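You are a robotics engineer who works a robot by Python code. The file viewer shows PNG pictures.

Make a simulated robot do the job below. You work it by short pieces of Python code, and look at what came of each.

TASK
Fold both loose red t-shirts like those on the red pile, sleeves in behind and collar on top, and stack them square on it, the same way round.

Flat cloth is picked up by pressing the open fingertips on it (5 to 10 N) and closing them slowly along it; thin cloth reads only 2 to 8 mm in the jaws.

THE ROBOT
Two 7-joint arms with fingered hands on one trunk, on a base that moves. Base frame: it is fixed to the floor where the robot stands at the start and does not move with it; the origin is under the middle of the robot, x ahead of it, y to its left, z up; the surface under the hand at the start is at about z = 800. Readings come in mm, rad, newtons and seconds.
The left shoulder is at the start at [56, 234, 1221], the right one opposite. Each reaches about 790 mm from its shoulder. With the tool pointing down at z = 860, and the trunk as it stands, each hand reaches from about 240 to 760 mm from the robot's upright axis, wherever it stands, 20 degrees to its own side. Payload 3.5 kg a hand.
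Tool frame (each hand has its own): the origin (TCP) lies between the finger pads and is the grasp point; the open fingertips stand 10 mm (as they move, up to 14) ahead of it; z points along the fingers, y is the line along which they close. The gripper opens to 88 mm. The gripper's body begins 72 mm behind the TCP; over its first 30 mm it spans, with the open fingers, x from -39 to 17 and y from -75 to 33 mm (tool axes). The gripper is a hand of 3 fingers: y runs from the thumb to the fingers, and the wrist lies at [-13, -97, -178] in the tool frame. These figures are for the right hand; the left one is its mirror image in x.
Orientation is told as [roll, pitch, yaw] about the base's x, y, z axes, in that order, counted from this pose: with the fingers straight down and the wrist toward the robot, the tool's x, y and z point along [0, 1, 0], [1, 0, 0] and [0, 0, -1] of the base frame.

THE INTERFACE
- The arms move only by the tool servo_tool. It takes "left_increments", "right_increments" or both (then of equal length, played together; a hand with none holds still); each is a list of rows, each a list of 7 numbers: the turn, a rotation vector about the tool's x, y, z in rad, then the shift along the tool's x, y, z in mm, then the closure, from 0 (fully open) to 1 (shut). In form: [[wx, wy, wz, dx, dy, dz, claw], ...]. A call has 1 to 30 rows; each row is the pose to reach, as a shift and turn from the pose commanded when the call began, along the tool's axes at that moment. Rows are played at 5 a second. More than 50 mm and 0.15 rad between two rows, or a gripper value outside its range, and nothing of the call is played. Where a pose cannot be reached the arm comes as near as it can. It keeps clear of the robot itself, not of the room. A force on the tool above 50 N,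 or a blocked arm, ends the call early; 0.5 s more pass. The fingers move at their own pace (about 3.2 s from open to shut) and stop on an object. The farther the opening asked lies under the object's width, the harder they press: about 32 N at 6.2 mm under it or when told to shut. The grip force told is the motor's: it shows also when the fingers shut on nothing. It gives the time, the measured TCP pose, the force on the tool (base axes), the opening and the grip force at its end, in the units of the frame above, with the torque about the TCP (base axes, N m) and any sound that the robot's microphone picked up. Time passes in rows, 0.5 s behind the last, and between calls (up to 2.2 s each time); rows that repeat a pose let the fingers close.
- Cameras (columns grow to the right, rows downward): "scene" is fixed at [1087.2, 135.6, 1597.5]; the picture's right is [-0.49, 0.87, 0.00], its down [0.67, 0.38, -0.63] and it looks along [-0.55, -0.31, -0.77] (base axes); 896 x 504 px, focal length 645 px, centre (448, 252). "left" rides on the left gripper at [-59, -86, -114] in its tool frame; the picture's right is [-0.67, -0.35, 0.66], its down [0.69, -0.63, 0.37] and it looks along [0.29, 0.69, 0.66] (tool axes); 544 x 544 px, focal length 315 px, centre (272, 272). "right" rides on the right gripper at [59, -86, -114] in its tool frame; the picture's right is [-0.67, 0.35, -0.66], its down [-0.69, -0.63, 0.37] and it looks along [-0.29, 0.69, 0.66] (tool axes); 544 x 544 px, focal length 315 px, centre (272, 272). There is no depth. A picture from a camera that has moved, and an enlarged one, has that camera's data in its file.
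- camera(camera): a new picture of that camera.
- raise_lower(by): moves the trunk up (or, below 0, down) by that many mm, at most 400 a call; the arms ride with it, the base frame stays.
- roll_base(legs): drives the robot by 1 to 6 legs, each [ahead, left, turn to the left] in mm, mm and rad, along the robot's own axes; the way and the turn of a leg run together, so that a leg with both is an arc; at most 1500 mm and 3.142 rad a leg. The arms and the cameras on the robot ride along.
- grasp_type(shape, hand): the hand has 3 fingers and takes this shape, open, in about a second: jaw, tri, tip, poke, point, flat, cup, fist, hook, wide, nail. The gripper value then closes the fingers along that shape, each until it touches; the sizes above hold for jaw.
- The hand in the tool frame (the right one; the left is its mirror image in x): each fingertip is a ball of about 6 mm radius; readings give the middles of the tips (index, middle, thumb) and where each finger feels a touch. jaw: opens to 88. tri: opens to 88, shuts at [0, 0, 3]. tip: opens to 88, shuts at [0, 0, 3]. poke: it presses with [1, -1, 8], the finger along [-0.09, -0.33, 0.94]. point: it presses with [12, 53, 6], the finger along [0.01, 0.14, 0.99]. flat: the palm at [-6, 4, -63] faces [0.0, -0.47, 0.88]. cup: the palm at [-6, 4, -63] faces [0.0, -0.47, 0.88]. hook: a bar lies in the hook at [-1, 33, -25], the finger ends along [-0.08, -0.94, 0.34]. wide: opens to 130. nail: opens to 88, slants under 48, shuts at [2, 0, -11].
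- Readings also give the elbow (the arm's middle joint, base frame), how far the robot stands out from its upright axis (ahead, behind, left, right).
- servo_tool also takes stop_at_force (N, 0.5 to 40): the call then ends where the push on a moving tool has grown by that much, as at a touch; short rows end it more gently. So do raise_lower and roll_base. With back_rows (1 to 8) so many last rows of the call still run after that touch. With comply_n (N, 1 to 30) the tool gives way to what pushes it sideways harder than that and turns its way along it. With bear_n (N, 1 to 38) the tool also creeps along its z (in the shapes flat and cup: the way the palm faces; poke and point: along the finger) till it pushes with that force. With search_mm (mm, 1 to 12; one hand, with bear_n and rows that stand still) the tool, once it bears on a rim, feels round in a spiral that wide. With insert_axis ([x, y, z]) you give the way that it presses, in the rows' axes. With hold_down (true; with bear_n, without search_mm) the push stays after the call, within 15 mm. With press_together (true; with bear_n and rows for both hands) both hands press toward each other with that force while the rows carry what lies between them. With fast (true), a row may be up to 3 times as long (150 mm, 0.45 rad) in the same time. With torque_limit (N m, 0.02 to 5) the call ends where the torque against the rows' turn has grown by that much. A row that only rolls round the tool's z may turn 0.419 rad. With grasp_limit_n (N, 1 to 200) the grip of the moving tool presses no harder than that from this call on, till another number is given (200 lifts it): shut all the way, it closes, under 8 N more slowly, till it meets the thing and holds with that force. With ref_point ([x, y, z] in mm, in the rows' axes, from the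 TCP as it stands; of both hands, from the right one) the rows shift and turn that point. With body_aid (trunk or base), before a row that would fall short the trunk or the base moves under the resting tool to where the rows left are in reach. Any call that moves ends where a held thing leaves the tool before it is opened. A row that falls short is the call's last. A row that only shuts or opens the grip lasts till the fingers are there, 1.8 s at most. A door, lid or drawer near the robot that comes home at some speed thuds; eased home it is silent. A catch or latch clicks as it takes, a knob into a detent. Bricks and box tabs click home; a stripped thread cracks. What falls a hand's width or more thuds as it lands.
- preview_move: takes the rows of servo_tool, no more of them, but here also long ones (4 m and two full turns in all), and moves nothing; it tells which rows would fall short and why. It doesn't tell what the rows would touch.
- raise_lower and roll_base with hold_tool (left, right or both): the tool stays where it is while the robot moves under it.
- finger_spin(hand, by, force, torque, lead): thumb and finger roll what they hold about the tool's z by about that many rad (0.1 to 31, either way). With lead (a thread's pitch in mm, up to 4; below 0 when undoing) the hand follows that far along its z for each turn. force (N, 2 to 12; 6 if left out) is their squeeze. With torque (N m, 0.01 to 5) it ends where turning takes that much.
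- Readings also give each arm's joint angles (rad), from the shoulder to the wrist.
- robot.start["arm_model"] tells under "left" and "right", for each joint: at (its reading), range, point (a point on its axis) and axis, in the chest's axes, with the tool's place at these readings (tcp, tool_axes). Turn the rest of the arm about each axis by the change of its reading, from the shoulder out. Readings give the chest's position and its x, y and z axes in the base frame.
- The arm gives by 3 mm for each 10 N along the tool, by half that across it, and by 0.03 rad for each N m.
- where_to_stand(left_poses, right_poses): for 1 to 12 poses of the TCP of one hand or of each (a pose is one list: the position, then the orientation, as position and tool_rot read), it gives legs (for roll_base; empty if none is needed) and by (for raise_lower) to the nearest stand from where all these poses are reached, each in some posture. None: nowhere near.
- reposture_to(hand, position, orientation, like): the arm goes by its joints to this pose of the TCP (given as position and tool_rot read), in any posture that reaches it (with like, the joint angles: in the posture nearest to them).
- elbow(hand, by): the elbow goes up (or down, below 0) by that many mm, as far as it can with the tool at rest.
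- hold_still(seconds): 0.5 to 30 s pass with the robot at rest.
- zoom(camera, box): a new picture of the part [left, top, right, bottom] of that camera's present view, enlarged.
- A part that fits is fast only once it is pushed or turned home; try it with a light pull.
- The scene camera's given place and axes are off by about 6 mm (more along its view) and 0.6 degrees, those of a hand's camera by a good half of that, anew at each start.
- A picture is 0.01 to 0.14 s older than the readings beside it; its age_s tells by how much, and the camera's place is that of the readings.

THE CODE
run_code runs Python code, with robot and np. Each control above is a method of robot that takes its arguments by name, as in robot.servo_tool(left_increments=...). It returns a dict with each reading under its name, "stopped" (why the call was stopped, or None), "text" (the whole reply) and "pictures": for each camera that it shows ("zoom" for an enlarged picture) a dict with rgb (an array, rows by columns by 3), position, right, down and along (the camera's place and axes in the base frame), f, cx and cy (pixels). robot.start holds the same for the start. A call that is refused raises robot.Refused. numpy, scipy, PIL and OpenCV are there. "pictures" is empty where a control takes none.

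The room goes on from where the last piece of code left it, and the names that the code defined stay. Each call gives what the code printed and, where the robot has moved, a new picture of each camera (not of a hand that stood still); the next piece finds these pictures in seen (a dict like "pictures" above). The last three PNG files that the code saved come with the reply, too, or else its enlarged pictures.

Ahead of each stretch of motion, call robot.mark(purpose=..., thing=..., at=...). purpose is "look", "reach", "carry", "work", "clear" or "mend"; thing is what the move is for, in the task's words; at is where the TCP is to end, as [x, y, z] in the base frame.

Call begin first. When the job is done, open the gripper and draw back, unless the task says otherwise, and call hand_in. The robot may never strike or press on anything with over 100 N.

Request:
begin()

```text
The code runs in /workdir/runs/start0.
t: 0.0
left_position: [559.8, -20.8, 1125.4]
left_tool_rot: [0.0, 0.0, 0.0]
left_contact_force: [0.0, 0.0, 0.0]
left_wrist_torque: [0.0, 0.0, 0.0]
left_width: 87.6
left_grasp_force: 0.0
left_shape: jaw
left_fingertips: [[-5.1, 49.2, 2.3], [8.9, 49.9, 2.2], [-0.7, -50.1, 1.0]]
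left_joint angles: [1.623, 0.476, -1.018, 1.452, 1.585, -1.97, 1.852]
left_elbow: [358.0, 253.0, 1234.0]
right_position: [366.2, -292.8, 1030.3]
right_tool_rot: [0.002, 0.004, 0.0]
right_contact_force: [0.0, 0.0, 0.0]
right_wrist_torque: [0.0, 0.0, 0.0]
right_width: 87.6
right_grasp_force: 0.1
right_shape: jaw
right_fingertips: [[5.2, 48.9, 1.9], [-8.7, 51.2, 2.9], [0.0, -50.2, 0.4]]
right_joint angles: [0.26, 1.213, 0.003, 2.515, 1.588, -1.937, 1.553]
right_elbow: [107.0, -518.0, 1105.0]
trunk travel left (down, up): [-280.0, 174.0]
robot x, y, heading: [-0.8, 1.7, -0.0]
stands out: [620.0, 230.0, 320.0, 600.0]
chest position: [-2.3, -1.6, 1204.8]
chest axes: [[0.9965, 0.0001, -0.0842], [0.0, 1.0, 0.0013], [0.0842, -0.0013, 0.9965]]
at 0 s; pictures: scene, right, left
```

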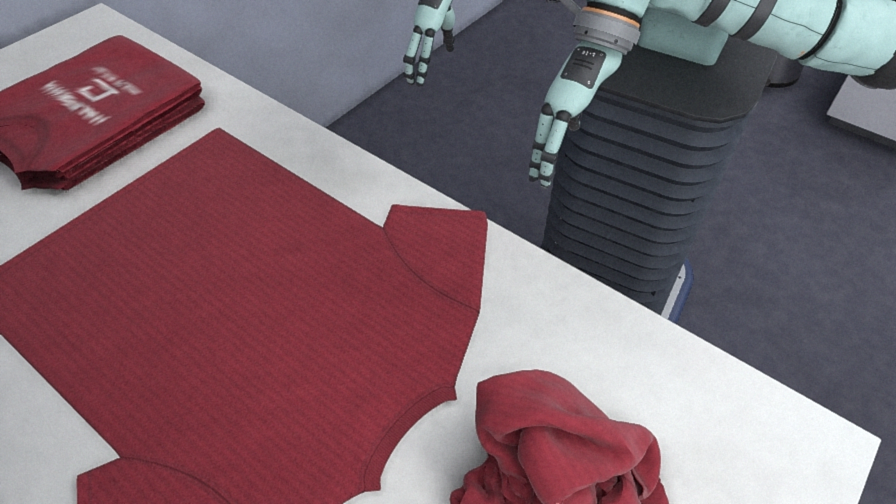

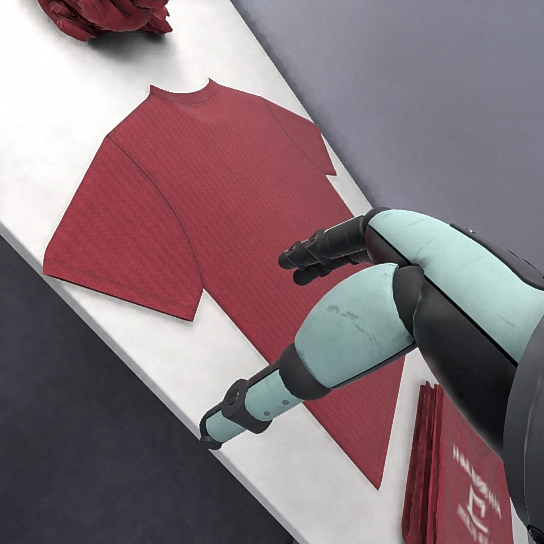

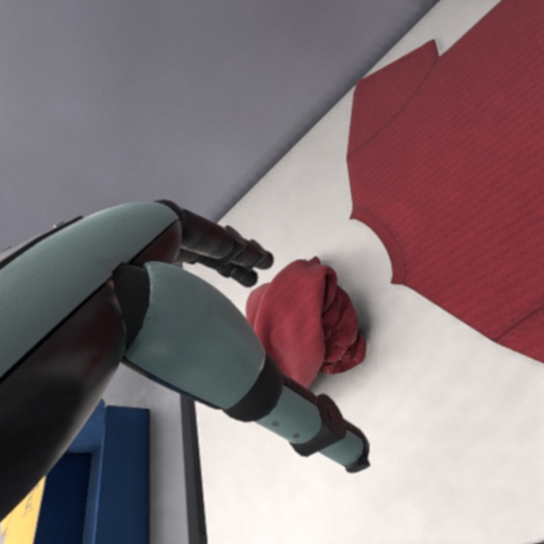

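```python
import numpy as np, cv2
from PIL import Image
print(robot.start.keys())
P=robot.start['pictures']
for k,v in P.items():
    print(k,{a:(b if a!='rgb' else b.shape) for a,b in v.items()})
print(robot.start['arm_model'])
def proj(c,X):
    X=np.asarray(X,float); d=X-np.array(c['position'])
    z=d@np.array(c['along'])
    return np.stack([c['cx']+c['f']*(d@np.array(c['right']))/z, c['cy']+c['f']*(d@np.array(c['down']))/z],-1),z
def ray(c,u,v):
    return np.array(c['along'])+(u-c['cx'])/c['f']*np.array(c['right'])+(v-c['cy'])/c['f']*np.array(c['down'])
def bp(c,u,v,z=800):
    r=ray(c,u,v);p=np.array(c['position']);return p+r*(z-p[2])/r[2]
def top(c,z=800,xr=(150,1150),yr=(-1000,800),s=0.7,grid=True):
    # image: up = +x, left = +y
    H=int((xr[1]-xr[0])*s);W=int((yr[1]-yr[0])*s)
    xs=xr[1]-(np.arange(H)+.5)/s; ys=yr[1]-(np.arange(W)+.5)/s
    X,Y=np.meshgrid(xs,ys,indexing='ij')
    uv,d=proj(c,np.stack([X,Y,np.full_like(X,z)],-1))
    uv[d<=1]=-10
    im=cv2.remap(np.ascontiguousarray(c['rgb']),uv[...,0].astype(np.float32)-.5,uv[...,1].astype(np.float32)-.5,cv2.INTER_LINEAR)
    if grid:
        ov=im.copy()
        for x in range(int(np.ceil(xr[0]/100)*100),xr[1],100):
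            r=int((xr[1]-x)*s);cv2.line(ov,(0,r),(W,r),(0,255,255),1);cv2.putText(im,str(x),(2,r-2),0,.4,(255,255,0),1);cv2.putText(ov,str(x),(2,r-2),0,.4,(255,255,0),1)
        for y in range(int(np.ceil(yr[0]/100)*100),yr[1],100):
            q=int((yr[1]-y)*s);cv2.line(ov,(q,0),(q,H),(0,255,255),1);cv2.putText(im,str(y),(q+2,12),0,.4,(255,255,0),1);cv2.putText(ov,str(y),(q+2,12),0,.4,(255,255,0),1)
        im=cv2.addWeighted(im,.7,ov,.3,0)
    return im
def save(im,n): Image.fromarray(im).save(n)
for k in P: save(top(P[k]),f'top_{k}.png')
```

```text
dict_keys(['stopped', 'text', 't', 'left_position', 'left_tool_rot', 'left_contact_force', 'left_wrist_torque', 'left_width', 'left_grasp_force', 'left_shape', 'left_fingertips', 'left_joint angles', 'left_elbow', 'right_position', 'right_tool_rot', 'right_contact_force', 'right_wrist_torque', 'right_width', 'right_grasp_force', 'right_shape', 'right_fingertips', 'right_joint angles', 'right_elbow', 'trunk travel left (down, up)', 'robot x, y, heading', 'stands out', 'chest position', 'chest axes', 'pictures', 'arm_model'])
scene {'position': array([1087.2,  135.6, 1597.5]), 'right': array([-0.4893,  0.8721,  0.    ]), 'down': array([ 0.6747,  0.3785, -0.6336]), 'along': array([-0.5526, -0.31  , -0.7737]), 'f': 645.2, 'cx': 448.0, 'cy': 252.0, 'age_s': 0.083, 'rgb': (504, 896, 3)}
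right {'position': array([ 280.9, -234.3, 1144.3]), 'right': array([ 0.3498, -0.6709,  0.6538]), 'down': array([-0.631 , -0.6846, -0.3649]), 'along': array([ 0.6925, -0.2849, -0.6629]), 'f': 315.3, 'cx': 272.0, 'cy': 272.0, 'age_s': 0.049, 'rgb': (544, 544, 3)}
left {'position': array([ 474.4,  -79.3, 1238.4]), 'right': array([-0.3477, -0.6699, -0.6559]), 'down': array([-0.6287,  0.6857, -0.367 ]), 'along': array([ 0.6956,  0.2847, -0.6596]), 'f': 315.3, 'cx': 272.0, 'cy': 272.0, 'age_s': 0.041, 'rgb': (544, 544, 3)}
{'left': {'at': [1.62246, 0.47682, -1.01823, 1.45246, 1.58546, -1.97083, 1.85214], 'range': [[-1.15192, 2.96706], [-0.40143, 2.56563], [-2.56563, 2.56563], [0.03491, 2.51327], [-2.86234, 2.86234], [-2.86234, 2.86234], [-3.00197, 3.00197]], 'point': [[36.9, 174.6, 0.8], [56.7, 235.8, 20.8], [145.5, 249.7, 30.1], [356.2, 254.3, 59.3], [405.6, 176.6, 86.3], [451.6, -4.6, 139.3], [488.5, -4.8, 98.4]], 'axis': [[0.0006, -0.9557, -0.2943], [-0.0541, -0.2939, 0.9543], [-0.9828, -0.1531, -0.1029], [0.1386, -0.2451, -0.9595], [-0.2368, 0.9326, -0.2724], [-0.9528, 0.2401, -0.1858], [-0.6693, 0.0022, 0.743]], 'slides': [False, False, False, False, False, False, False], 'tcp': [563.7, -17.8, -29.4], 'tool_axes': [[0.0001, 1.0, -0.0028], [0.9962, 0.0001, 0.0874], [0.0874, -0.0028, -0.9962]]}, 'right': {'at': [0.26075, 1.21353, 0.00314, 2.51589, 1.58738, -1.93697, 1.55404], 'range': [[-1.15192, 2.96706], [-0.40143, 2.56563], [-2.56563, 2.56563], [0.03491, 2.51327], [-2.86234, 2.86234], [-2.86234, 2.86234], [-3.00197, 3.00197]], 'point': [[36.8, -171.4, 1.2], [41.9, -238.6, 2.0], [56.2, -322.7, -27.7], [117.5, -516.8, -89.6], [182.7, -457.8, -51.5], [267.6, -302.5, 28.9], [304.3, -302.5, -12.1]], 'axis': [[-0.0009, -0.9549, 0.2968], [-0.9656, -0.0764, -0.2487], [0.1583, -0.9312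, -0.3283], [-0.2096, -0.3566, 0.9104], [0.4368, 0.7989, 0.4135], [0.9789, -0.0147, 0.2038], [0.6662, -0.0012, -0.7458]], 'slides': [False, False, False, False, False, False, False], 'tcp': [379.0, -290.0, -140.2], 'tool_axes': [[0.0004, 1.0, -0.0012], [0.9965, -0.0003, 0.0832], [0.0832, -0.0012, -0.9965]]}}
at 0 s; pictures: top_scene.png, top_right.png, top_left.png
```

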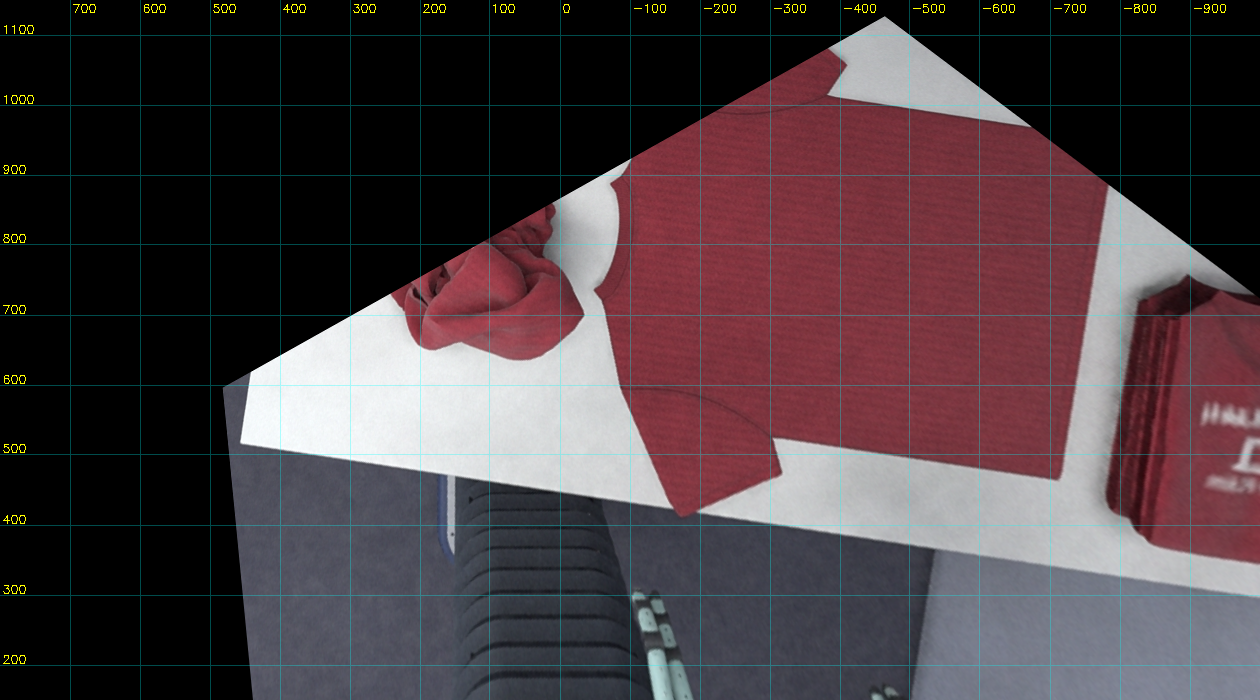

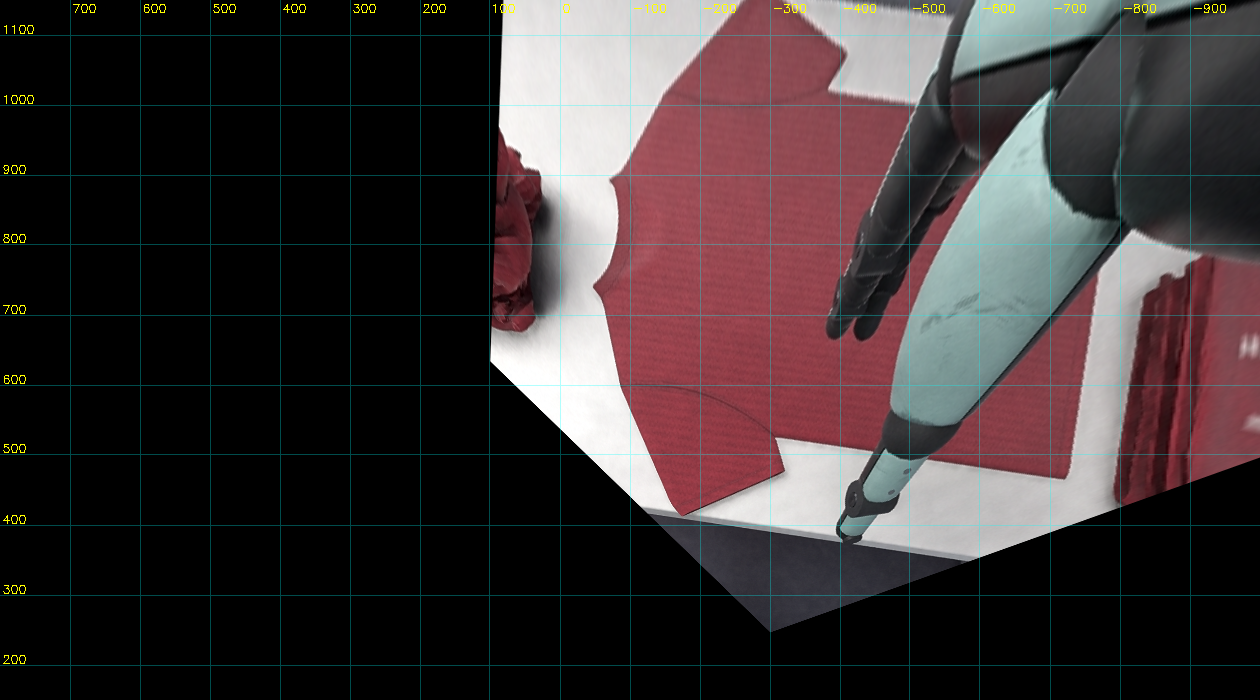

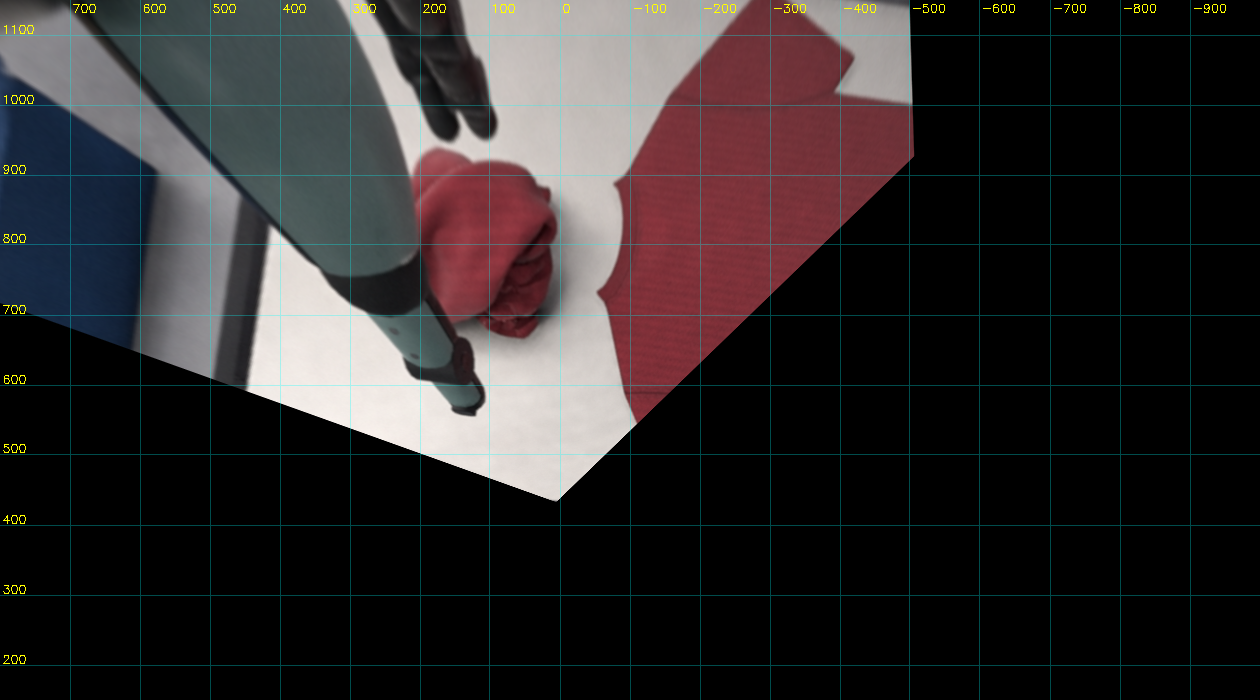

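```python
z1=robot.zoom(camera='scene',box=[0,10,240,210])['pictures']['zoom']
z2=robot.zoom(camera='scene',box=[430,340,690,504])['pictures']['zoom']
z3=robot.zoom(camera='right',box=[370,360,544,544])['pictures']['zoom']
print({a:(b if a!='rgb' else b.shape) for a,b in z1.items()})
save(z1['rgb'],'z1.png');save(z2['rgb'],'z2.png');save(z3['rgb'],'z3.png')
```

```text
{'position': array([1087.2,  135.6, 1597.5]), 'right': array([-0.4893,  0.8721,  0.    ]), 'down': array([ 0.6747,  0.3785, -0.6336]), 'along': array([-0.5526, -0.31  , -0.7737]), 'f': 1625.9, 'cx': 1129.0, 'cy': 609.8, 'age_s': 0.083, 'rgb': (504, 896, 3)}
at 0 s; pictures: z1.png, z2.png, z3.png
```

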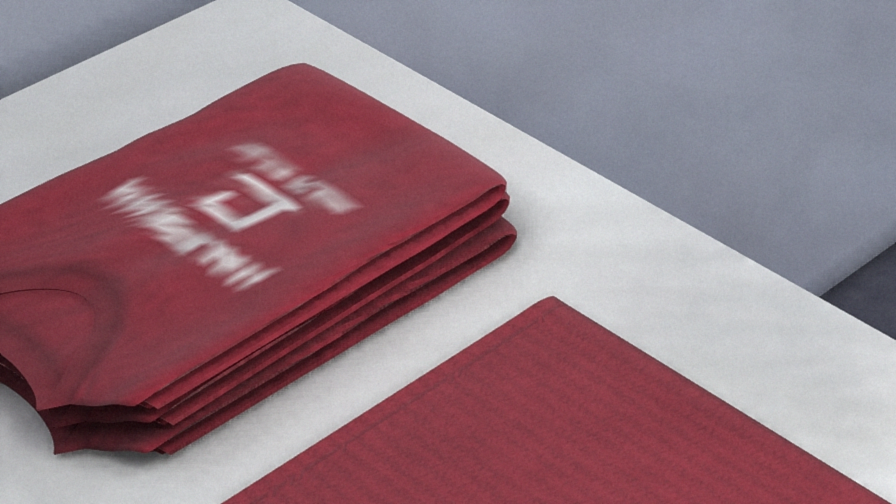

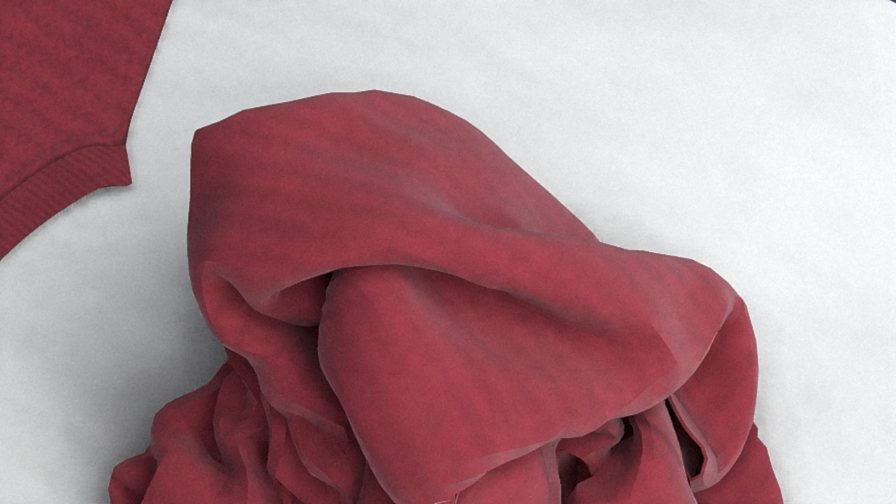

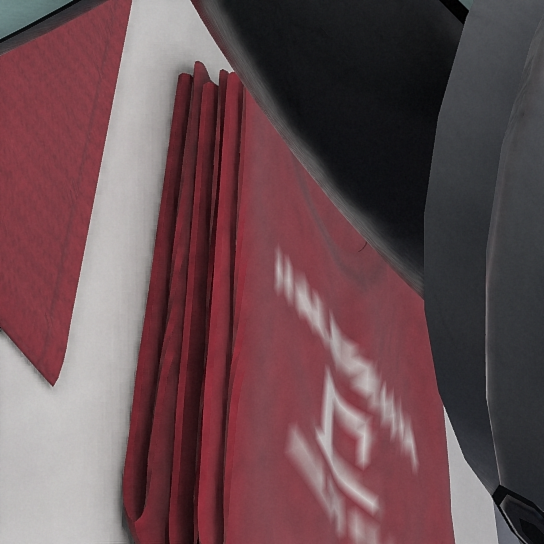

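```python
S=robot.camera(camera='scene')['pictures']['scene']
for n,uv in dict(tabL=(881,438),tabR=(101,3),hemN=(219,128),pitN=(384,227),slN1=(393,205),slN2=(486,211),shN=(479,311),neckN=(456,400),neckF=(380,490),pitF=(120,457),slF=(77,477)).items():
    print(n,bp(S,*uv).round(1))
R0=P['right'];L0=P['left']
for n,uv in dict(hemN=(379,490),pitN=(204,288),slN1=(193,322),slN2=(43,273),shN=(108,135),neckN=(150,85),neckF=(209,78),pitF=(327,175),slF1=(336,174),slF2=(318,125),shF=(265,98)).items():
    print('R',n,bp(R0,*uv).round(1))
def tri(obs):
    A=np.zeros((3,3));b=np.zeros(3)
    for c,u,v in obs:
        r=ray(c,u,v);r/=np.linalg.norm(r);M=np.eye(3)-np.outer(r,r);A+=M;b+=M@np.array(c['position'])
    X=np.linalg.solve(A,b)
    return X.round(1),[np.round(proj(c,X)[0]-[u,v],1) for c,u,v in obs]
print(tri([(S,219,128),(R0,379,490)]),tri([(S,384,227),(R0,204,288)]),tri([(S,456,400),(R0,150,85),(L0,392,283)]))
print('logo',tri([(z1,300,208),(z3,325,368)]),tri([(z1,235,228),(z3,325,368)]),tri([(z1,235,290),(z3,277,250)]),tri([(z1,360,207),(z3,290,430)]))
TH=np.arctan2(-(bp(S,881,438)-bp(S,101,3))[0],(bp(S,881,438)-bp(S,101,3))[1]);print(np.degrees(TH))
U=np.array([np.cos(TH),np.sin(TH),0]);V=np.array([-np.sin(TH),np.cos(TH),0]);Z=np.array([0,0,1.])
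def T(u,v,z): return u*U+v*V+z*Z
def toT(p): p=np.asarray(p,float);return np.array([p@U,p@V,p[2]])
def topT(c,z=800,xr=(380,1250),yr=(-1200,600),s=0.7,grid=100):
    H=int((xr[1]-xr[0])*s);W=int((yr[1]-yr[0])*s)
    xs=xr[1]-(np.arange(H)+.5)/s; ys=yr[1]-(np.arange(W)+.5)/s
    X,Y=np.meshgrid(xs,ys,indexing='ij')
    uv,d=proj(c,X[...,None]*U+Y[...,None]*V+z*Z)
    uv[d<=1]=-10
    im=cv2.remap(np.ascontiguousarray(c['rgb']),uv[...,0].astype(np.float32)-.5,uv[...,1].astype(np.float32)-.5,cv2.INTER_LINEAR)
    if grid:
        ov=im.copy()
        for x in range(int(np.ceil(xr[0]/grid)*grid),xr[1],grid):
            r=int((xr[1]-x)*s);cv2.line(ov,(0,r),(W,r),(0,255,255),1)
            for q in (im,ov):cv2.putText(q,str(x),(2,r-2),0,.4,(255,255,0),1)
        for y in range(int(np.ceil(yr[0]/grid)*grid),yr[1],grid):
            r=int((yr[1]-y)*s);cv2.line(ov,(r,0),(r,H),(0,255,255),1)
            for q in (im,ov):cv2.putText(q,str(y),(r+2,12),0,.4,(255,255,0),1)
        im=cv2.addWeighted(im,.7,ov,.3,0)
    return im
save(topT(S),'a.png');save(topT(z1,z=850,xr=(400,950),yr=(-1100,-550),s=1.5,grid=50),'b.png');save(topT(R0,xr=(380,1350)),'c.png')
```

```text
tabL [514.8 456.1 800. ]
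tabR [  258.6 -1258.6   800. ]
hemN [ 465.  -711.3  800. ]
pitN [ 522.8 -302.1  800. ]
slN1 [ 473.3 -315.9  800. ]
slN2 [ 408.4 -171.8  800. ]
shN [593.9 -88.3 800. ]
neckN [736.7 -48.7 800. ]
neckF [887.6 -72.  800. ]
pitF [1014.  -382.2  800. ]
slF [1058.4 -409.2  800. ]
R hemN [ 467.1 -723.9  800. ]
R pitN [ 525.8 -307.5  800. ]
R slN1 [ 477.4 -322.   800. ]
R slN2 [ 412.8 -173.8  800. ]
R shN [600.9 -86.9 800. ]
R neckN [739.4 -46.9 800. ]
R neckF [892.5 -70.7 800. ]
R pitF [1028.2 -385.2  800. ]
R slF1 [1073.7 -406.4  800. ]
R slF2 [1180.  -289.4  800. ]
R shF [1028.  -156.3  800. ]
(array([ 464.5, -713.3,  803. ]), [array([-1. , -1.7]), array([-2.4, -1.3])]) (array([ 523.6, -304.5,  801.3]), [array([-1.5, -0.7]), array([-2. , -0.8])]) (array([735. , -50.3, 800. ]), [array([-0.4, -1.5]), array([0. , 2.5]), array([-3.1,  0.2])])
logo (array([ 539.4, -853.2,  879.1]), [array([-0.5, -1.1]), array([-2., -1.])]) (array([ 562.1, -907.9,  856. ]), [array([-0.3, -0.8]), array([-1.5, -0.8])]) (array([ 608.6, -857.7,  853.2]), [array([-1. , -1.9]), array([-2.9, -1.3])]) (array([ 502.7, -841.6,  862. ]), [array([-1.4, -3. ]), array([-5. , -2.8])])
-8.497246219091894
at 0 s; pictures: a.png, b.png, c.png
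```

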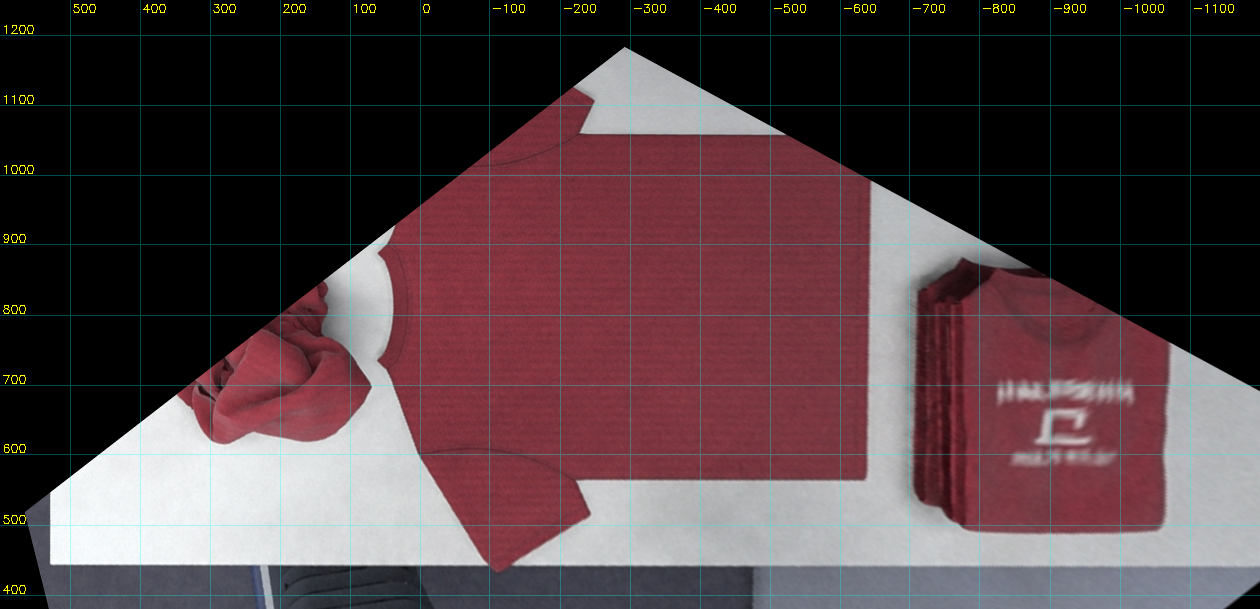

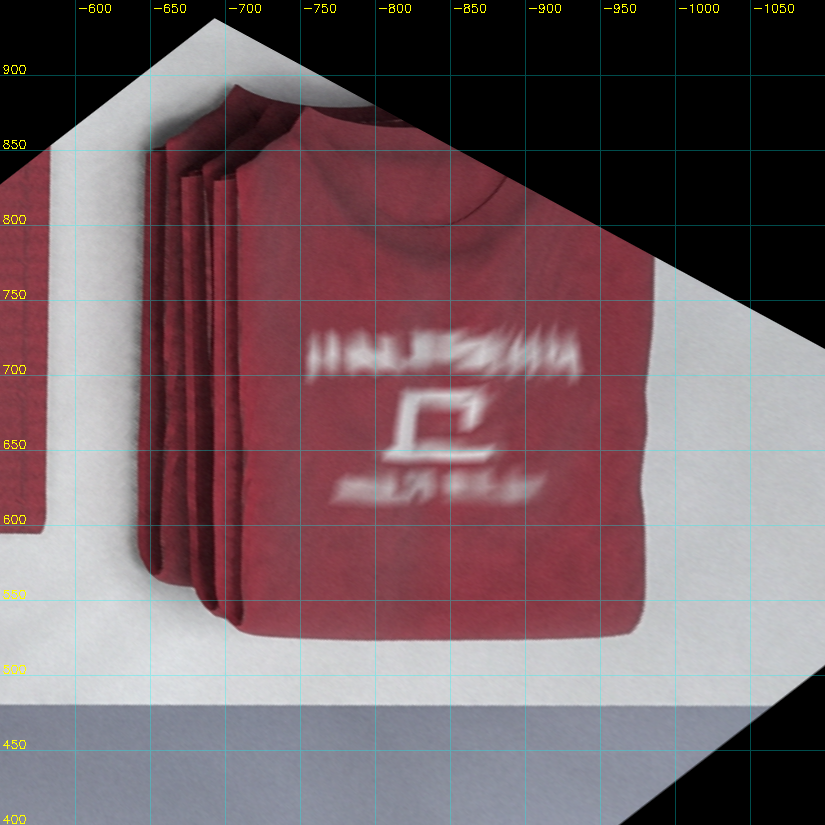

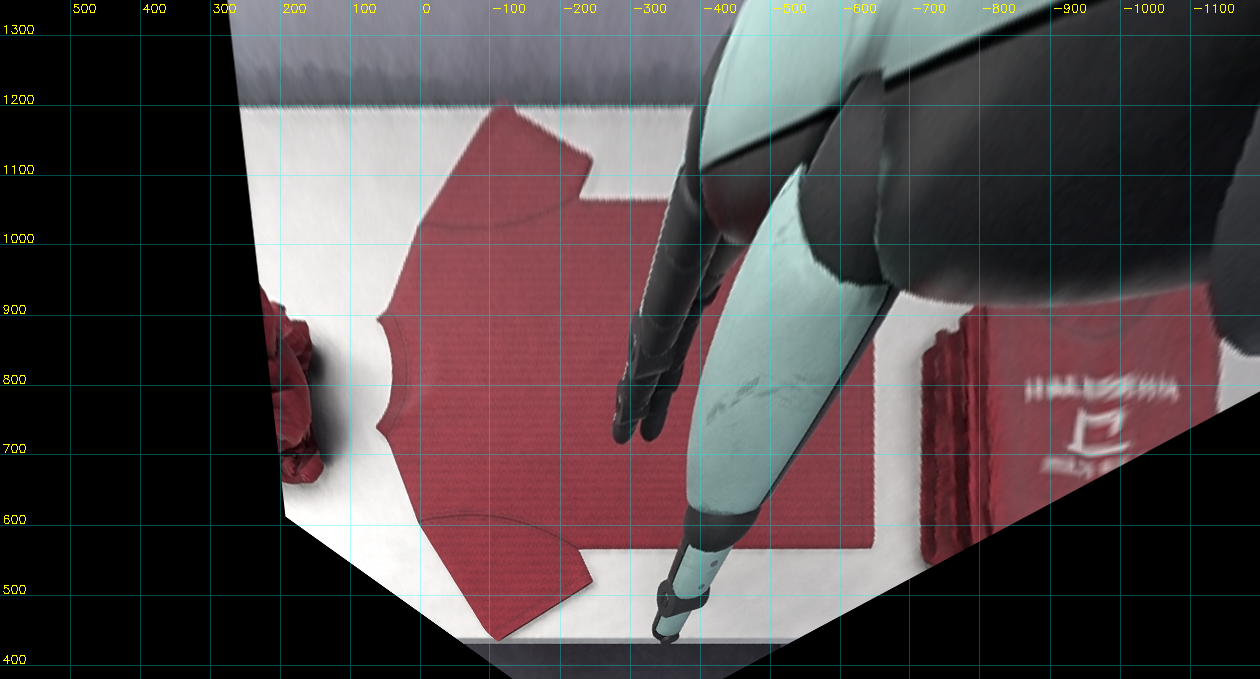

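```python
from scipy.spatial.transform import Rotation as Rot
RB=np.array([[0,1,0],[1,0,0],[0,0,-1.]]).T
def Rrpy(r): return Rot.from_euler('xyz',r).as_matrix()@RB
def rpy(R): return Rot.from_matrix(R@RB.T).as_euler('xyz')
def pose(u,v,z,yaw=0,pitch=0,roll=0): return list(T(u,v,z))+[roll,pitch,yaw+TH]
for u in (900,1000,1060,1150):
    try:
        r=robot.where_to_stand(left_poses=[pose(u,-50,808)],right_poses=[pose(min(u,1040),-600,808)])
        print(u,r['text'])
    except Exception as e: print(u,e)
z=robot.zoom(camera='scene',box=[480,0,896,340])['pictures']['zoom'];save(z['rgb'],'z1.png')
z=robot.zoom(camera='left',box=[0,200,400,544])['pictures']['zoom'];save(z['rgb'],'z2.png')
z=robot.zoom(camera='scene',box=[0,100,130,200])['pictures']['zoom'];save(z['rgb'],'z3.png')
```

```text
900 legs: [[225.0, -225.0, 0.0]]
by: -200.0
1000 legs: [[225.0, -375.0, 0.0]]
by: -200.0
1060 legs: None
by: None
1150 legs: None
by: None
at 0 s; pictures: scene, z1.png, z2.png, z3.png
```

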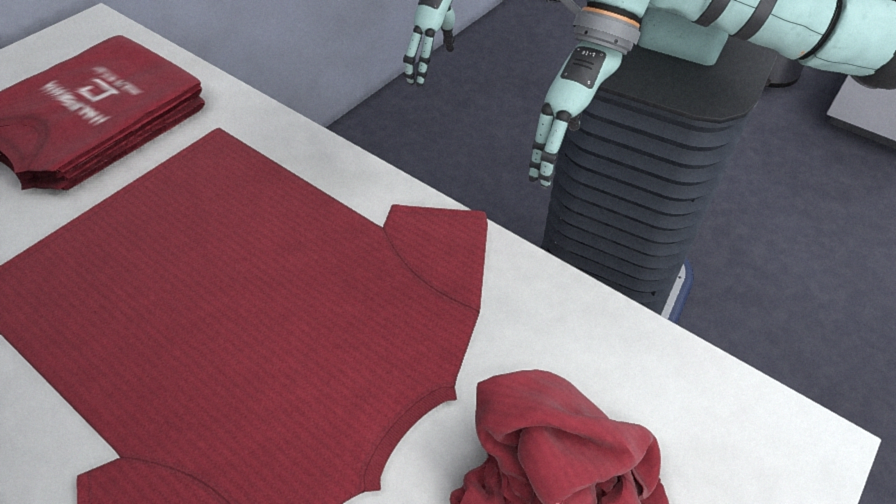

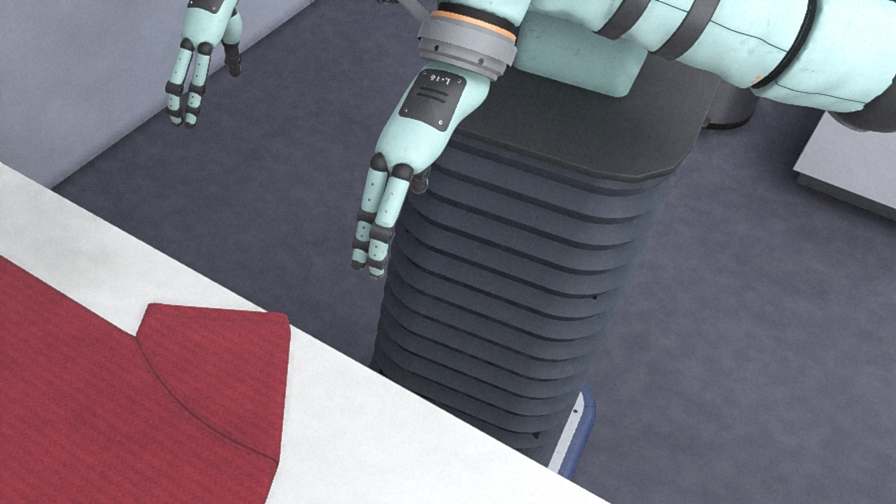

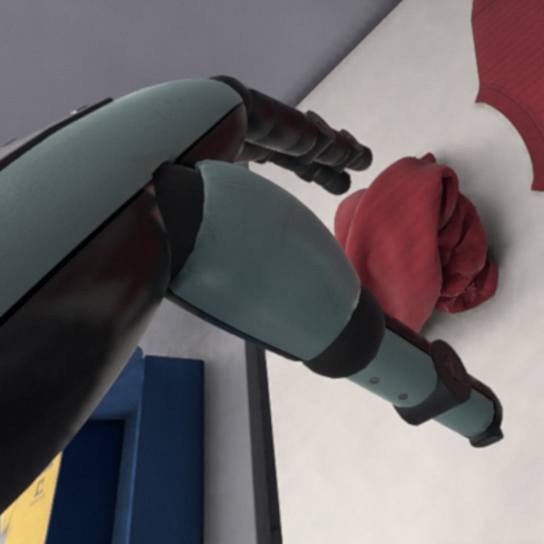

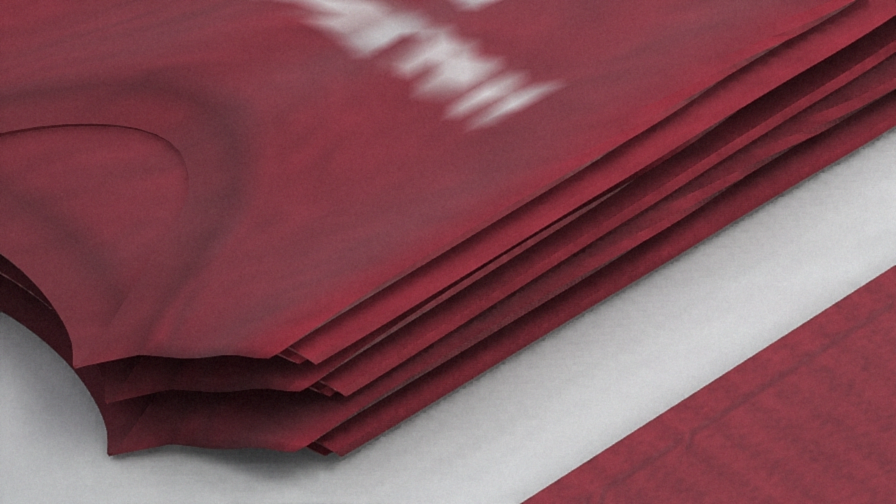

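```python
for u in (950,1000,1030,1060,1100,1150,1200):
  for v in (300,-50):
    r=robot.where_to_stand(left_poses=[pose(u,v,808)])
    l=r['legs']
    print(u,v,r['text'].replace('\n',' '), toT([l[0][0],l[0][1],0]).round() if l else '')
for z in (700,800,900,1000): print(z,bp(S,738,120,z).round(),bp(S,585,90,z).round(),bp(S,790,25,z).round())
for z in (100,200,300): print(z,bp(S,692,275,z).round(),bp(S,675,322,z).round(),bp(S,545,243,z).round())
print('wall foot',toT(bp(S,325,128,0)),toT(bp(S,500,0,0)))
```

```text
950 300 legs: [[225.0, 0.0, 0.0], [0.0, 0.0, -0.262]] by: -200.0 [223.  33.   0.]
950 -50 legs: [[225.0, -150.0, 0.0], [0.0, 0.0, -0.262]] by: -200.0 [ 245. -115.    0.]
1000 300 legs: [[300.0, 75.0, 0.0], [0.0, 0.0, -0.262]] by: -200.0 [286. 119.   0.]
1000 -50 legs: [[225.0, -300.0, 0.0], [0.0, 0.0, -0.262]] by: -200.0 [ 267. -263.    0.]
1030 300 legs: [[300.0, 75.0, 0.0], [0.0, 0.0, -0.262]] by: -200.0 [286. 119.   0.]
1030 -50 legs: [[225.0, -150.0, 0.0], [0.0, 0.0, -0.524]] by: -200.0 [ 245. -115.    0.]
1060 300 legs: [[300.0, 75.0, 0.0], [0.0, 0.0, -1.047]] by: -100.0 [286. 119.   0.]
1060 -50 legs: [[225.0, -150.0, 0.0], [0.0, 0.0, -0.524]] by: -200.0 [ 245. -115.    0.]
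1100 300 legs: [[300.0, 75.0, 0.0], [0.0, 0.0, -1.047]] by: -100.0 [286. 119.   0.]
1100 -50 legs: [[225.0, -225.0, 0.0], [0.0, 0.0, -1.047]] by: -100.0 [ 256. -189.    0.]
1150 300 legs: [[300.0, 75.0, 0.0], [0.0, 0.0, -1.047]] by: -100.0 [286. 119.   0.]
1150 -50 legs: None by: None 
1200 300 legs: None by: None 
1200 -50 legs: None by: None 
700 [-182.  142.  700.] [-119. -185.  700.] [-623.  167.  700.]
800 [-40. 141. 800.] [  16. -150.  800.] [-432.  163.  800.]
900 [101. 141. 900.] [ 150. -114.  900.] [-242.  160.  900.]
1000 [ 242.  140. 1000.] [ 284.  -78. 1000.] [ -51.  156. 1000.]
100 [-255.  198.  100.] [-71. 203. 100.] [-157. -225.  100.]
200 [-165.  194.  200.] [  6. 198. 200.] [ -74. -201.  200.]
300 [-76. 190. 300.] [ 84. 194. 300.] [   9. -177.  300.]
wall foot [ -173.41951024 -1249.01325456     0.        ] [-1339.67031667 -1252.59173571     0.        ]
at 0 s; pictures: scene
```

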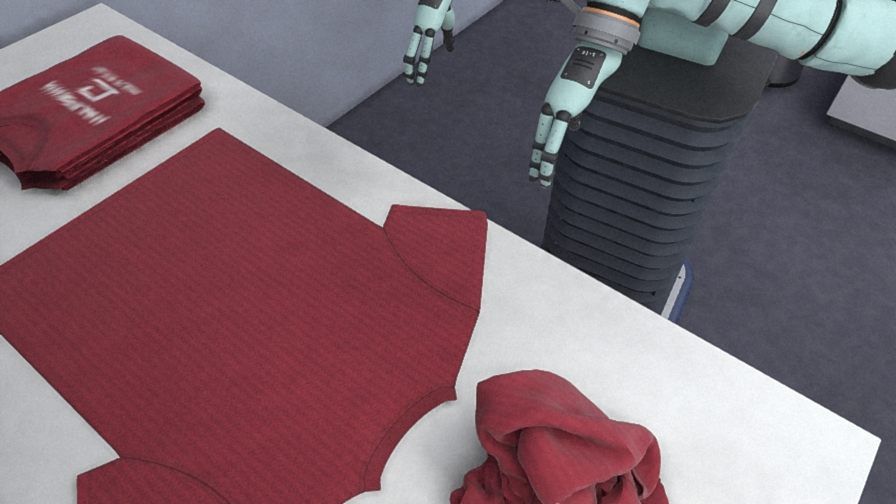

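```python
from scipy.optimize import least_squares
AM=robot.start['arm_model']
def rodr(a,t):
    K=np.array([[0,-a[2],a[1]],[a[2],0,-a[0]],[-a[1],a[0],0]]);return np.eye(3)+np.sin(t)*K+(1-np.cos(t))*K@K
def fk(h,q,full=False):
    m=AM[h];R=np.eye(3);p=np.zeros(3);pts=[]
    for i in range(7):
        a=np.array(m['axis'][i]);a/=np.linalg.norm(a);c=np.array(m['point'][i])
        pts.append(R@c+p)
        Ri=rodr(a,q[i]-m['at'][i]);p=R@(c-Ri@c)+p;R=R@Ri
    tp=R@np.array(m['tcp'])+p;tR=R@np.array(m['tool_axes']).T
    return (tp,tR,pts) if full else (tp,tR)
CH0=np.array(robot.start['chest axes']).T
def chest(u,v,head,dz):
    Rz=rodr(Z,TH+head);return T(u,v,1204.8+dz),Rz@CH0
def ik(h,ch,p,R,q0=None,tries=4):
    cp,cR=ch;pl=cR.T@(np.array(p)-cp);Rl=cR.T@R
    lo,hi=np.array(AM[h]['range']).T;best=None;rs=np.random.RandomState(0)
    qn=np.array([0.7,0.7,-0.5,1.7,1.585,-1.95,1.6])
    for t in range(tries):
        s=np.clip((np.array(q0) if q0 is not None else qn)+(rs.randn(7)*.6 if t else 0),lo+.03,hi-.03)
        def f(q):
            a,b=fk(h,q);return np.r_[a-pl,200*Rot.from_matrix(b@Rl.T).as_rotvec(),.5*(q-s)]
        r=least_squares(f,s,bounds=(lo+.02,hi-.02),max_nfev=60);e=np.linalg.norm(r.fun[:6])
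        if best is None or e<best[0]: best=(e,r.x)
        if e<1:break
    el=cp+cR@fk(h,best[1],True)[2][3]
    return round(best[0],1),best[1].round(2),toT(el).round()
def RT(yaw=0,pitch=0,roll=0): # degrees, table axes; pitch/roll applied before yaw
    return Rrpy([np.radians(roll),np.radians(pitch),np.radians(yaw)+TH])
for dz in (0,-100,-200):
  for bu in (200,250):
    ch=chest(bu,-370,0,dz)
    print(dz,bu,[ (u,ik('left',ch,T(u,-115,808),RT(0))[0]) for u in (900,940,970,1000,1030)],ik('right',ch,T(860,-615,808),RT(-45)))
for dz in (0,-100,-200):
  for bu in (0,60,120):
    ch=chest(bu,-370,0,dz)
    print(dz,bu,ik('left',ch,T(300,-115,830),RT(0)),ik('right',ch,T(400,-615,830),RT(45)))
```

```text
0 200 [(900, np.float64(2.6)), (940, np.float64(34.2)), (970, np.float64(58.4)), (1000, np.float64(83.1)), (1030, np.float64(108.2))] (np.float64(0.0), array([ 1.1 ,  0.37, -0.94,  0.63,  0.79, -1.34,  1.8 ]), array([ 522., -639., 1073.]))
0 250 [(900, np.float64(0.0)), (940, np.float64(0.0)), (970, np.float64(18.3)), (1000, np.float64(42.2)), (1030, np.float64(66.6))] (np.float64(0.0), array([ 0.9 ,  0.5 , -0.83,  1.09,  0.77, -1.62,  1.98]), array([ 537., -694., 1038.]))
-100 200 [(900, np.float64(0.0)), (940, np.float64(8.7)), (970, np.float64(32.4)), (1000, np.float64(56.6)), (1030, np.float64(81.3))] (np.float64(0.0), array([ 1.11,  0.51, -0.77,  0.99,  0.92, -1.73,  1.88]), array([ 524., -680.,  993.]))
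-100 250 [(900, np.float64(0.0)), (940, np.float64(0.0)), (970, np.float64(0.0)), (1000, np.float64(16.5)), (1030, np.float64(40.4))] (np.float64(0.0), array([ 0.95,  0.58, -0.69,  1.33,  0.97, -1.98,  2.04]), array([ 544., -714.,  962.]))
-200 200 [(900, np.float64(0.0)), (940, np.float64(0.0)), (970, np.float64(20.5)), (1000, np.float64(43.9)), (1030, np.float64(67.8))] (np.float64(0.0), array([ 1.21,  0.57, -0.67,  1.11,  1.1 , -2.02,  1.94]), array([ 535., -689.,  930.]))
-200 250 [(900, np.float64(0.0)), (940, np.float64(0.0)), (970, np.float64(0.0)), (1000, np.float64(5.3)), (1030, np.float64(28.3))] (np.float64(0.0), array([ 1.07,  0.63, -0.6 ,  1.43,  1.23, -2.29,  2.15]), array([ 563., -719.,  900.]))
0 0 (np.float64(0.0), array([-0.07,  1.05, -0.61,  2.43,  0.52, -1.43,  1.51]), array([  30.,  125., 1038.])) (np.float64(0.0), array([ 0.13,  0.81, -0.29,  1.99,  1.32, -1.26,  0.07]), array([  84., -820.,  991.]))
0 60 (np.float64(9.4), array([-0.6 , -0.03, -0.  ,  2.49,  0.56, -1.43,  0.23]), array([ -72., -149.,  950.])) (np.float64(0.0), array([-0.  ,  1.03, -0.39,  2.18,  1.2 , -1.04,  0.18]), array([ 110., -862., 1037.]))
0 120 (np.float64(27.0), array([-0.89, -0.05, -0.  ,  2.49,  0.62, -1.08, -0.05]), array([ -76., -170., 1006.])) (np.float64(0.0), array([-0.15,  1.19, -0.45,  2.34,  1.  , -0.86,  0.3 ]), array([ 139., -884., 1079.]))
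-100 0 (np.float64(41.0), array([-0.02,  0.48, -0.  ,  2.49,  1.2 , -2.18,  1.16]), array([ 37.,  12., 835.])) (np.float64(0.0), array([ 0.21,  0.75, -0.04,  2.17,  1.56, -1.73,  0.32]), array([ 108., -809.,  886.]))
-100 60 (np.float64(79.6), array([-0.3 ,  1.02, -0.  ,  2.49,  1.22, -1.44,  1.06]), array([ 40., 128., 951.])) (np.float64(0.0), array([ 0.02,  0.72,  0.05,  2.37,  1.57, -1.79,  0.36]), array([ 113., -807.,  875.]))
-100 120 (np.float64(98.9), array([-1.13,  2.28,  0.01,  2.49, -0.6 , -0.78,  2.93]), array([ 268.,  126., 1210.])) (np.float64(11.6), array([-0.2 ,  1.09,  0.  ,  2.49,  1.5 , -1.31,  0.31]), array([ 127., -876.,  964.]))
-200 0 (np.float64(58.8), array([ 0.37,  1.07, -0.  ,  2.49,  1.96, -2.29,  1.75]), array([140., 128., 874.])) (np.float64(0.0), array([ 0.42,  0.82,  0.07,  2.24,  1.91, -2.06,  0.66]), array([ 162., -819.,  821.]))
-200 60 (np.float64(83.1), array([-1.13,  1.98,  1.18,  2.49,  1.74, -1.19,  1.44]), array([ 146.,  148., 1112.])) (np.float64(0.0), array([ 0.26,  0.83,  0.19,  2.45,  1.99, -2.11,  0.76]), array([ 181., -830.,  812.]))
-200 120 (np.float64(122.6), array([-1.13,  1.74,  1.14,  2.49,  1.97, -1.18,  1.08]), array([ 140.,  162., 1089.])) (np.float64(16.4), array([-1.13,  1.84,  1.06,  2.49,  1.81, -0.72,  0.29]), array([ 168., -895., 1097.]))
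at 0 s; pictures: none, as the robot has not moved
```

```python
from scipy.spatial.transform import Slerp
from scipy.interpolate import PchipInterpolator
ST=dict(robot.start);CL={'left':0.,'right':0.}
def upd(r):
    ST.update({k:v for k,v in r.items() if k!='pictures'});return r
def cur(h): return np.array(ST[h+'_position'],float),Rrpy(ST[h+'_tool_rot'])
def rep(r=None):
    s=''
    for h in ('left','right'):
        p,R=cur(h);e=np.degrees(rpy(rodr(Z,-TH)@R))
        s+=f"{h}: T{toT(p).round(1)} rpy{e.round(1)} F{toT(ST[h+'_contact_force']).round(1)} w{ST[h+'_width']} g{ST[h+'_grasp_force']} q{np.round(ST[h+'_joint angles'],2)} el{toT(ST[h+'_elbow']).round()}\n"
    b=ST['robot x, y, heading']
    print(s+f"base T{toT([b[0],b[1],0])[:2].round(1)} head {np.degrees(b[2]-TH):.1f} chest z {ST['chest position'][2]} t {ST['t']} stopped: {ST['stopped']}")
def cw(w): return float(np.clip(1-w/88.,0,1))
def torows(h,seq):
    p0,R0=cur(h)
    return [[float(x) for x in np.r_[Rot.from_matrix(R0.T@R).as_rotvec(),R0.T@(p-p0),c]] for p,R,c in seq]
def plan(W,step=45.,rstep=.135,ease=True,nmin=2):
    # W: {hand:[(posT or None,R or None,claw or None),...]} equal lengths; smooth path through the waypoints
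    D={}
    for h,w in W.items():
        p,R=cur(h);ps=[p];Rs=[R];cs=[CL[h]]
        for a,b,c in w:
            ps.append(ps[-1] if a is None else T(*a));Rs.append(Rs[-1] if b is None else b);cs.append(cs[-1] if c is None else c)
        D[h]=(np.array(ps),Rot.from_matrix(np.array(Rs)),np.array(cs))
    seg=np.max([np.maximum(np.linalg.norm(np.diff(d[0],axis=0),axis=1)/step,(d[1][:-1].inv()*d[1][1:]).magnitude()/rstep) for d in D.values()],axis=0)+1e-3
    t=np.r_[0,np.cumsum(seg)];tt=np.linspace(0,t[-1],600)
    F={h:(PchipInterpolator(t,d[0]) if len(t)>2 else (lambda x,d=d:d[0][0]+np.outer(np.atleast_1d(x)/t[-1],d[0][1]-d[0][0])),Slerp(t,d[1]),d[2]) for h,d in D.items()}
    ds=np.max([np.maximum(np.linalg.norm(np.diff(f[0](tt),axis=0),axis=1)/step,(f[1](tt[:-1]).inv()*f[1](tt[1:])).magnitude()/rstep) for f in F.values()],axis=0)+1e-9
    s=np.r_[0,np.cumsum(ds)];L=s[-1]
    n=max(nmin,int(np.ceil(L+(1.2 if ease else 0))))
    w=np.ones(n)
    if ease and n>=3: w[0]=.45;w[-1]=.35
    while w.sum()<L: w=np.insert(w,1,1.)
    ts=np.clip(np.interp(np.cumsum(w)/w.sum()*L,s,tt),0,t[-1])
    return {h:[(p,R,float(np.interp(x,t,f[2]))) for p,R,x in zip(f[0](ts),f[1](ts).as_matrix(),ts)] for h,f in F.items()}
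def play(Q,**kw):
    n=len(next(iter(Q.values())));k=int(np.ceil(n/30));m=int(np.ceil(n/k))
    for i in range(0,n,m):
        r=upd(robot.servo_tool(**{h+'_increments':torows(h,q[i:i+m]) for h,q in Q.items()},**kw))
        for h,q in Q.items(): CL[h]=q[i:i+m][-1][2]
        if r['stopped']: print('STOP',r['stopped']);break
    return r
def prev(Q):
    n=len(next(iter(Q.values())));idx=np.unique(np.linspace(0,n-1,min(n,30)).round().astype(int))
    t=robot.preview_move(**{h+'_increments':torows(h,[q[i] for i in idx]) for h,q in Q.items()})['text'];print(n,'rows:',t);return t
def leg_to(u,v,head):
    b=ST['robot x, y, heading'];d=rodr(Z,-b[2])@(T(u,v,0)-[b[0],b[1],0]);a=TH+np.radians(head)-b[2]
    if abs(a)>1e-3: d=rodr(Z,-a/2)@d*(a/2)/np.sin(a/2)
    return [float(d[0]),float(d[1]),float(a)]
def mark(p,th,at): robot.mark(purpose=p,thing=th,at=[float(x) for x in T(*at)])
mark('reach','flat red t-shirt',(490,-115,810))
r=upd(robot.roll_base(legs=[leg_to(0,-370,0)]));print(r['text']);rep()
Q=plan({'left':[((490,-115,870),RT(0),cw(50))],'right':[((592,-610,870),RT(45),cw(50))]});prev(Q)
```

```text
t: 2.5
left_position: [497.5, -464.1, 1125.1]
left_tool_rot: [-0.004, 0.002, -0.15]
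left_contact_force: [-2.3, 0.0, 1.7]
left_wrist_torque: [0.14, -0.42, 0.13]
left_width: 87.6
left_grasp_force: 0.0
left_shape: jaw
left_fingertips: [[-5.1, 49.2, 2.3], [8.9, 49.9, 2.2], [-0.7, -50.1, 1.0]]
left_joint angles: [1.621, 0.48, -1.018, 1.454, 1.588, -1.972, 1.852]
left_elbow: [338.0, -167.0, 1234.0]
right_position: [264.9, -704.9, 1031.4]
right_tool_rot: [-0.002, 0.005, -0.15]
right_contact_force: [0.1, 0.0, -0.3]
right_wrist_torque: [-0.1, -0.25, -0.11]
right_width: 87.6
right_grasp_force: 0.0
right_shape: jaw
right_fingertips: [[5.2, 48.9, 1.9], [-8.7, 51.2, 2.9], [0.0, -50.2, 0.4]]
right_joint angles: [0.264, 1.215, 0.002, 2.515, 1.59, -1.937, 1.555]
right_elbow: [-25.0, -892.0, 1106.0]
trunk travel left (down, up): [-280.0, 174.0]
robot x, y, heading: [-52.4, -365.4, -0.149]
stands out: [620.0, 230.0, 320.0, 590.0]
chest position: [-55.5, -361.4, 1204.8]
chest axes: [[0.985, -0.1503, -0.0845], [0.1507, 0.9886, -0.0016], [0.0838, -0.0112, 0.9964]]
left: T[ 560.6 -385.5 1125.1] rpy[-0.2  0.1 -0.1] F[-2.3 -0.3  1.7] w87.6 g0.0 q[ 1.62  0.48 -1.02  1.45  1.59 -1.97  1.85] el[ 359. -115. 1234.]
right: T[ 366.1 -658.  1031.4] rpy[-0.1  0.3 -0.1] F[ 0.1  0.  -0.3] w87.6 g0.0 q[ 0.26  1.22  0.    2.52  1.59 -1.94  1.56] el[ 107. -886. 1106.]
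base T[   2.2 -369.1] head -0.0 chest z 1204.8 t 2.5 stopped: None
10 rows: every row is in reach
left fingertips at the last pose, as now bent (base frame): [[514.0, -200.0, 871.0], [517.0, -186.0, 870.0], [417.0, -180.0, 871.0]]
right fingertips at the last pose, as now bent (base frame): [[530.0, -659.0, 870.0], [540.0, -670.0, 869.0], [454.0, -722.0, 870.0]]
at 2 s; pictures: scene, right, left
```

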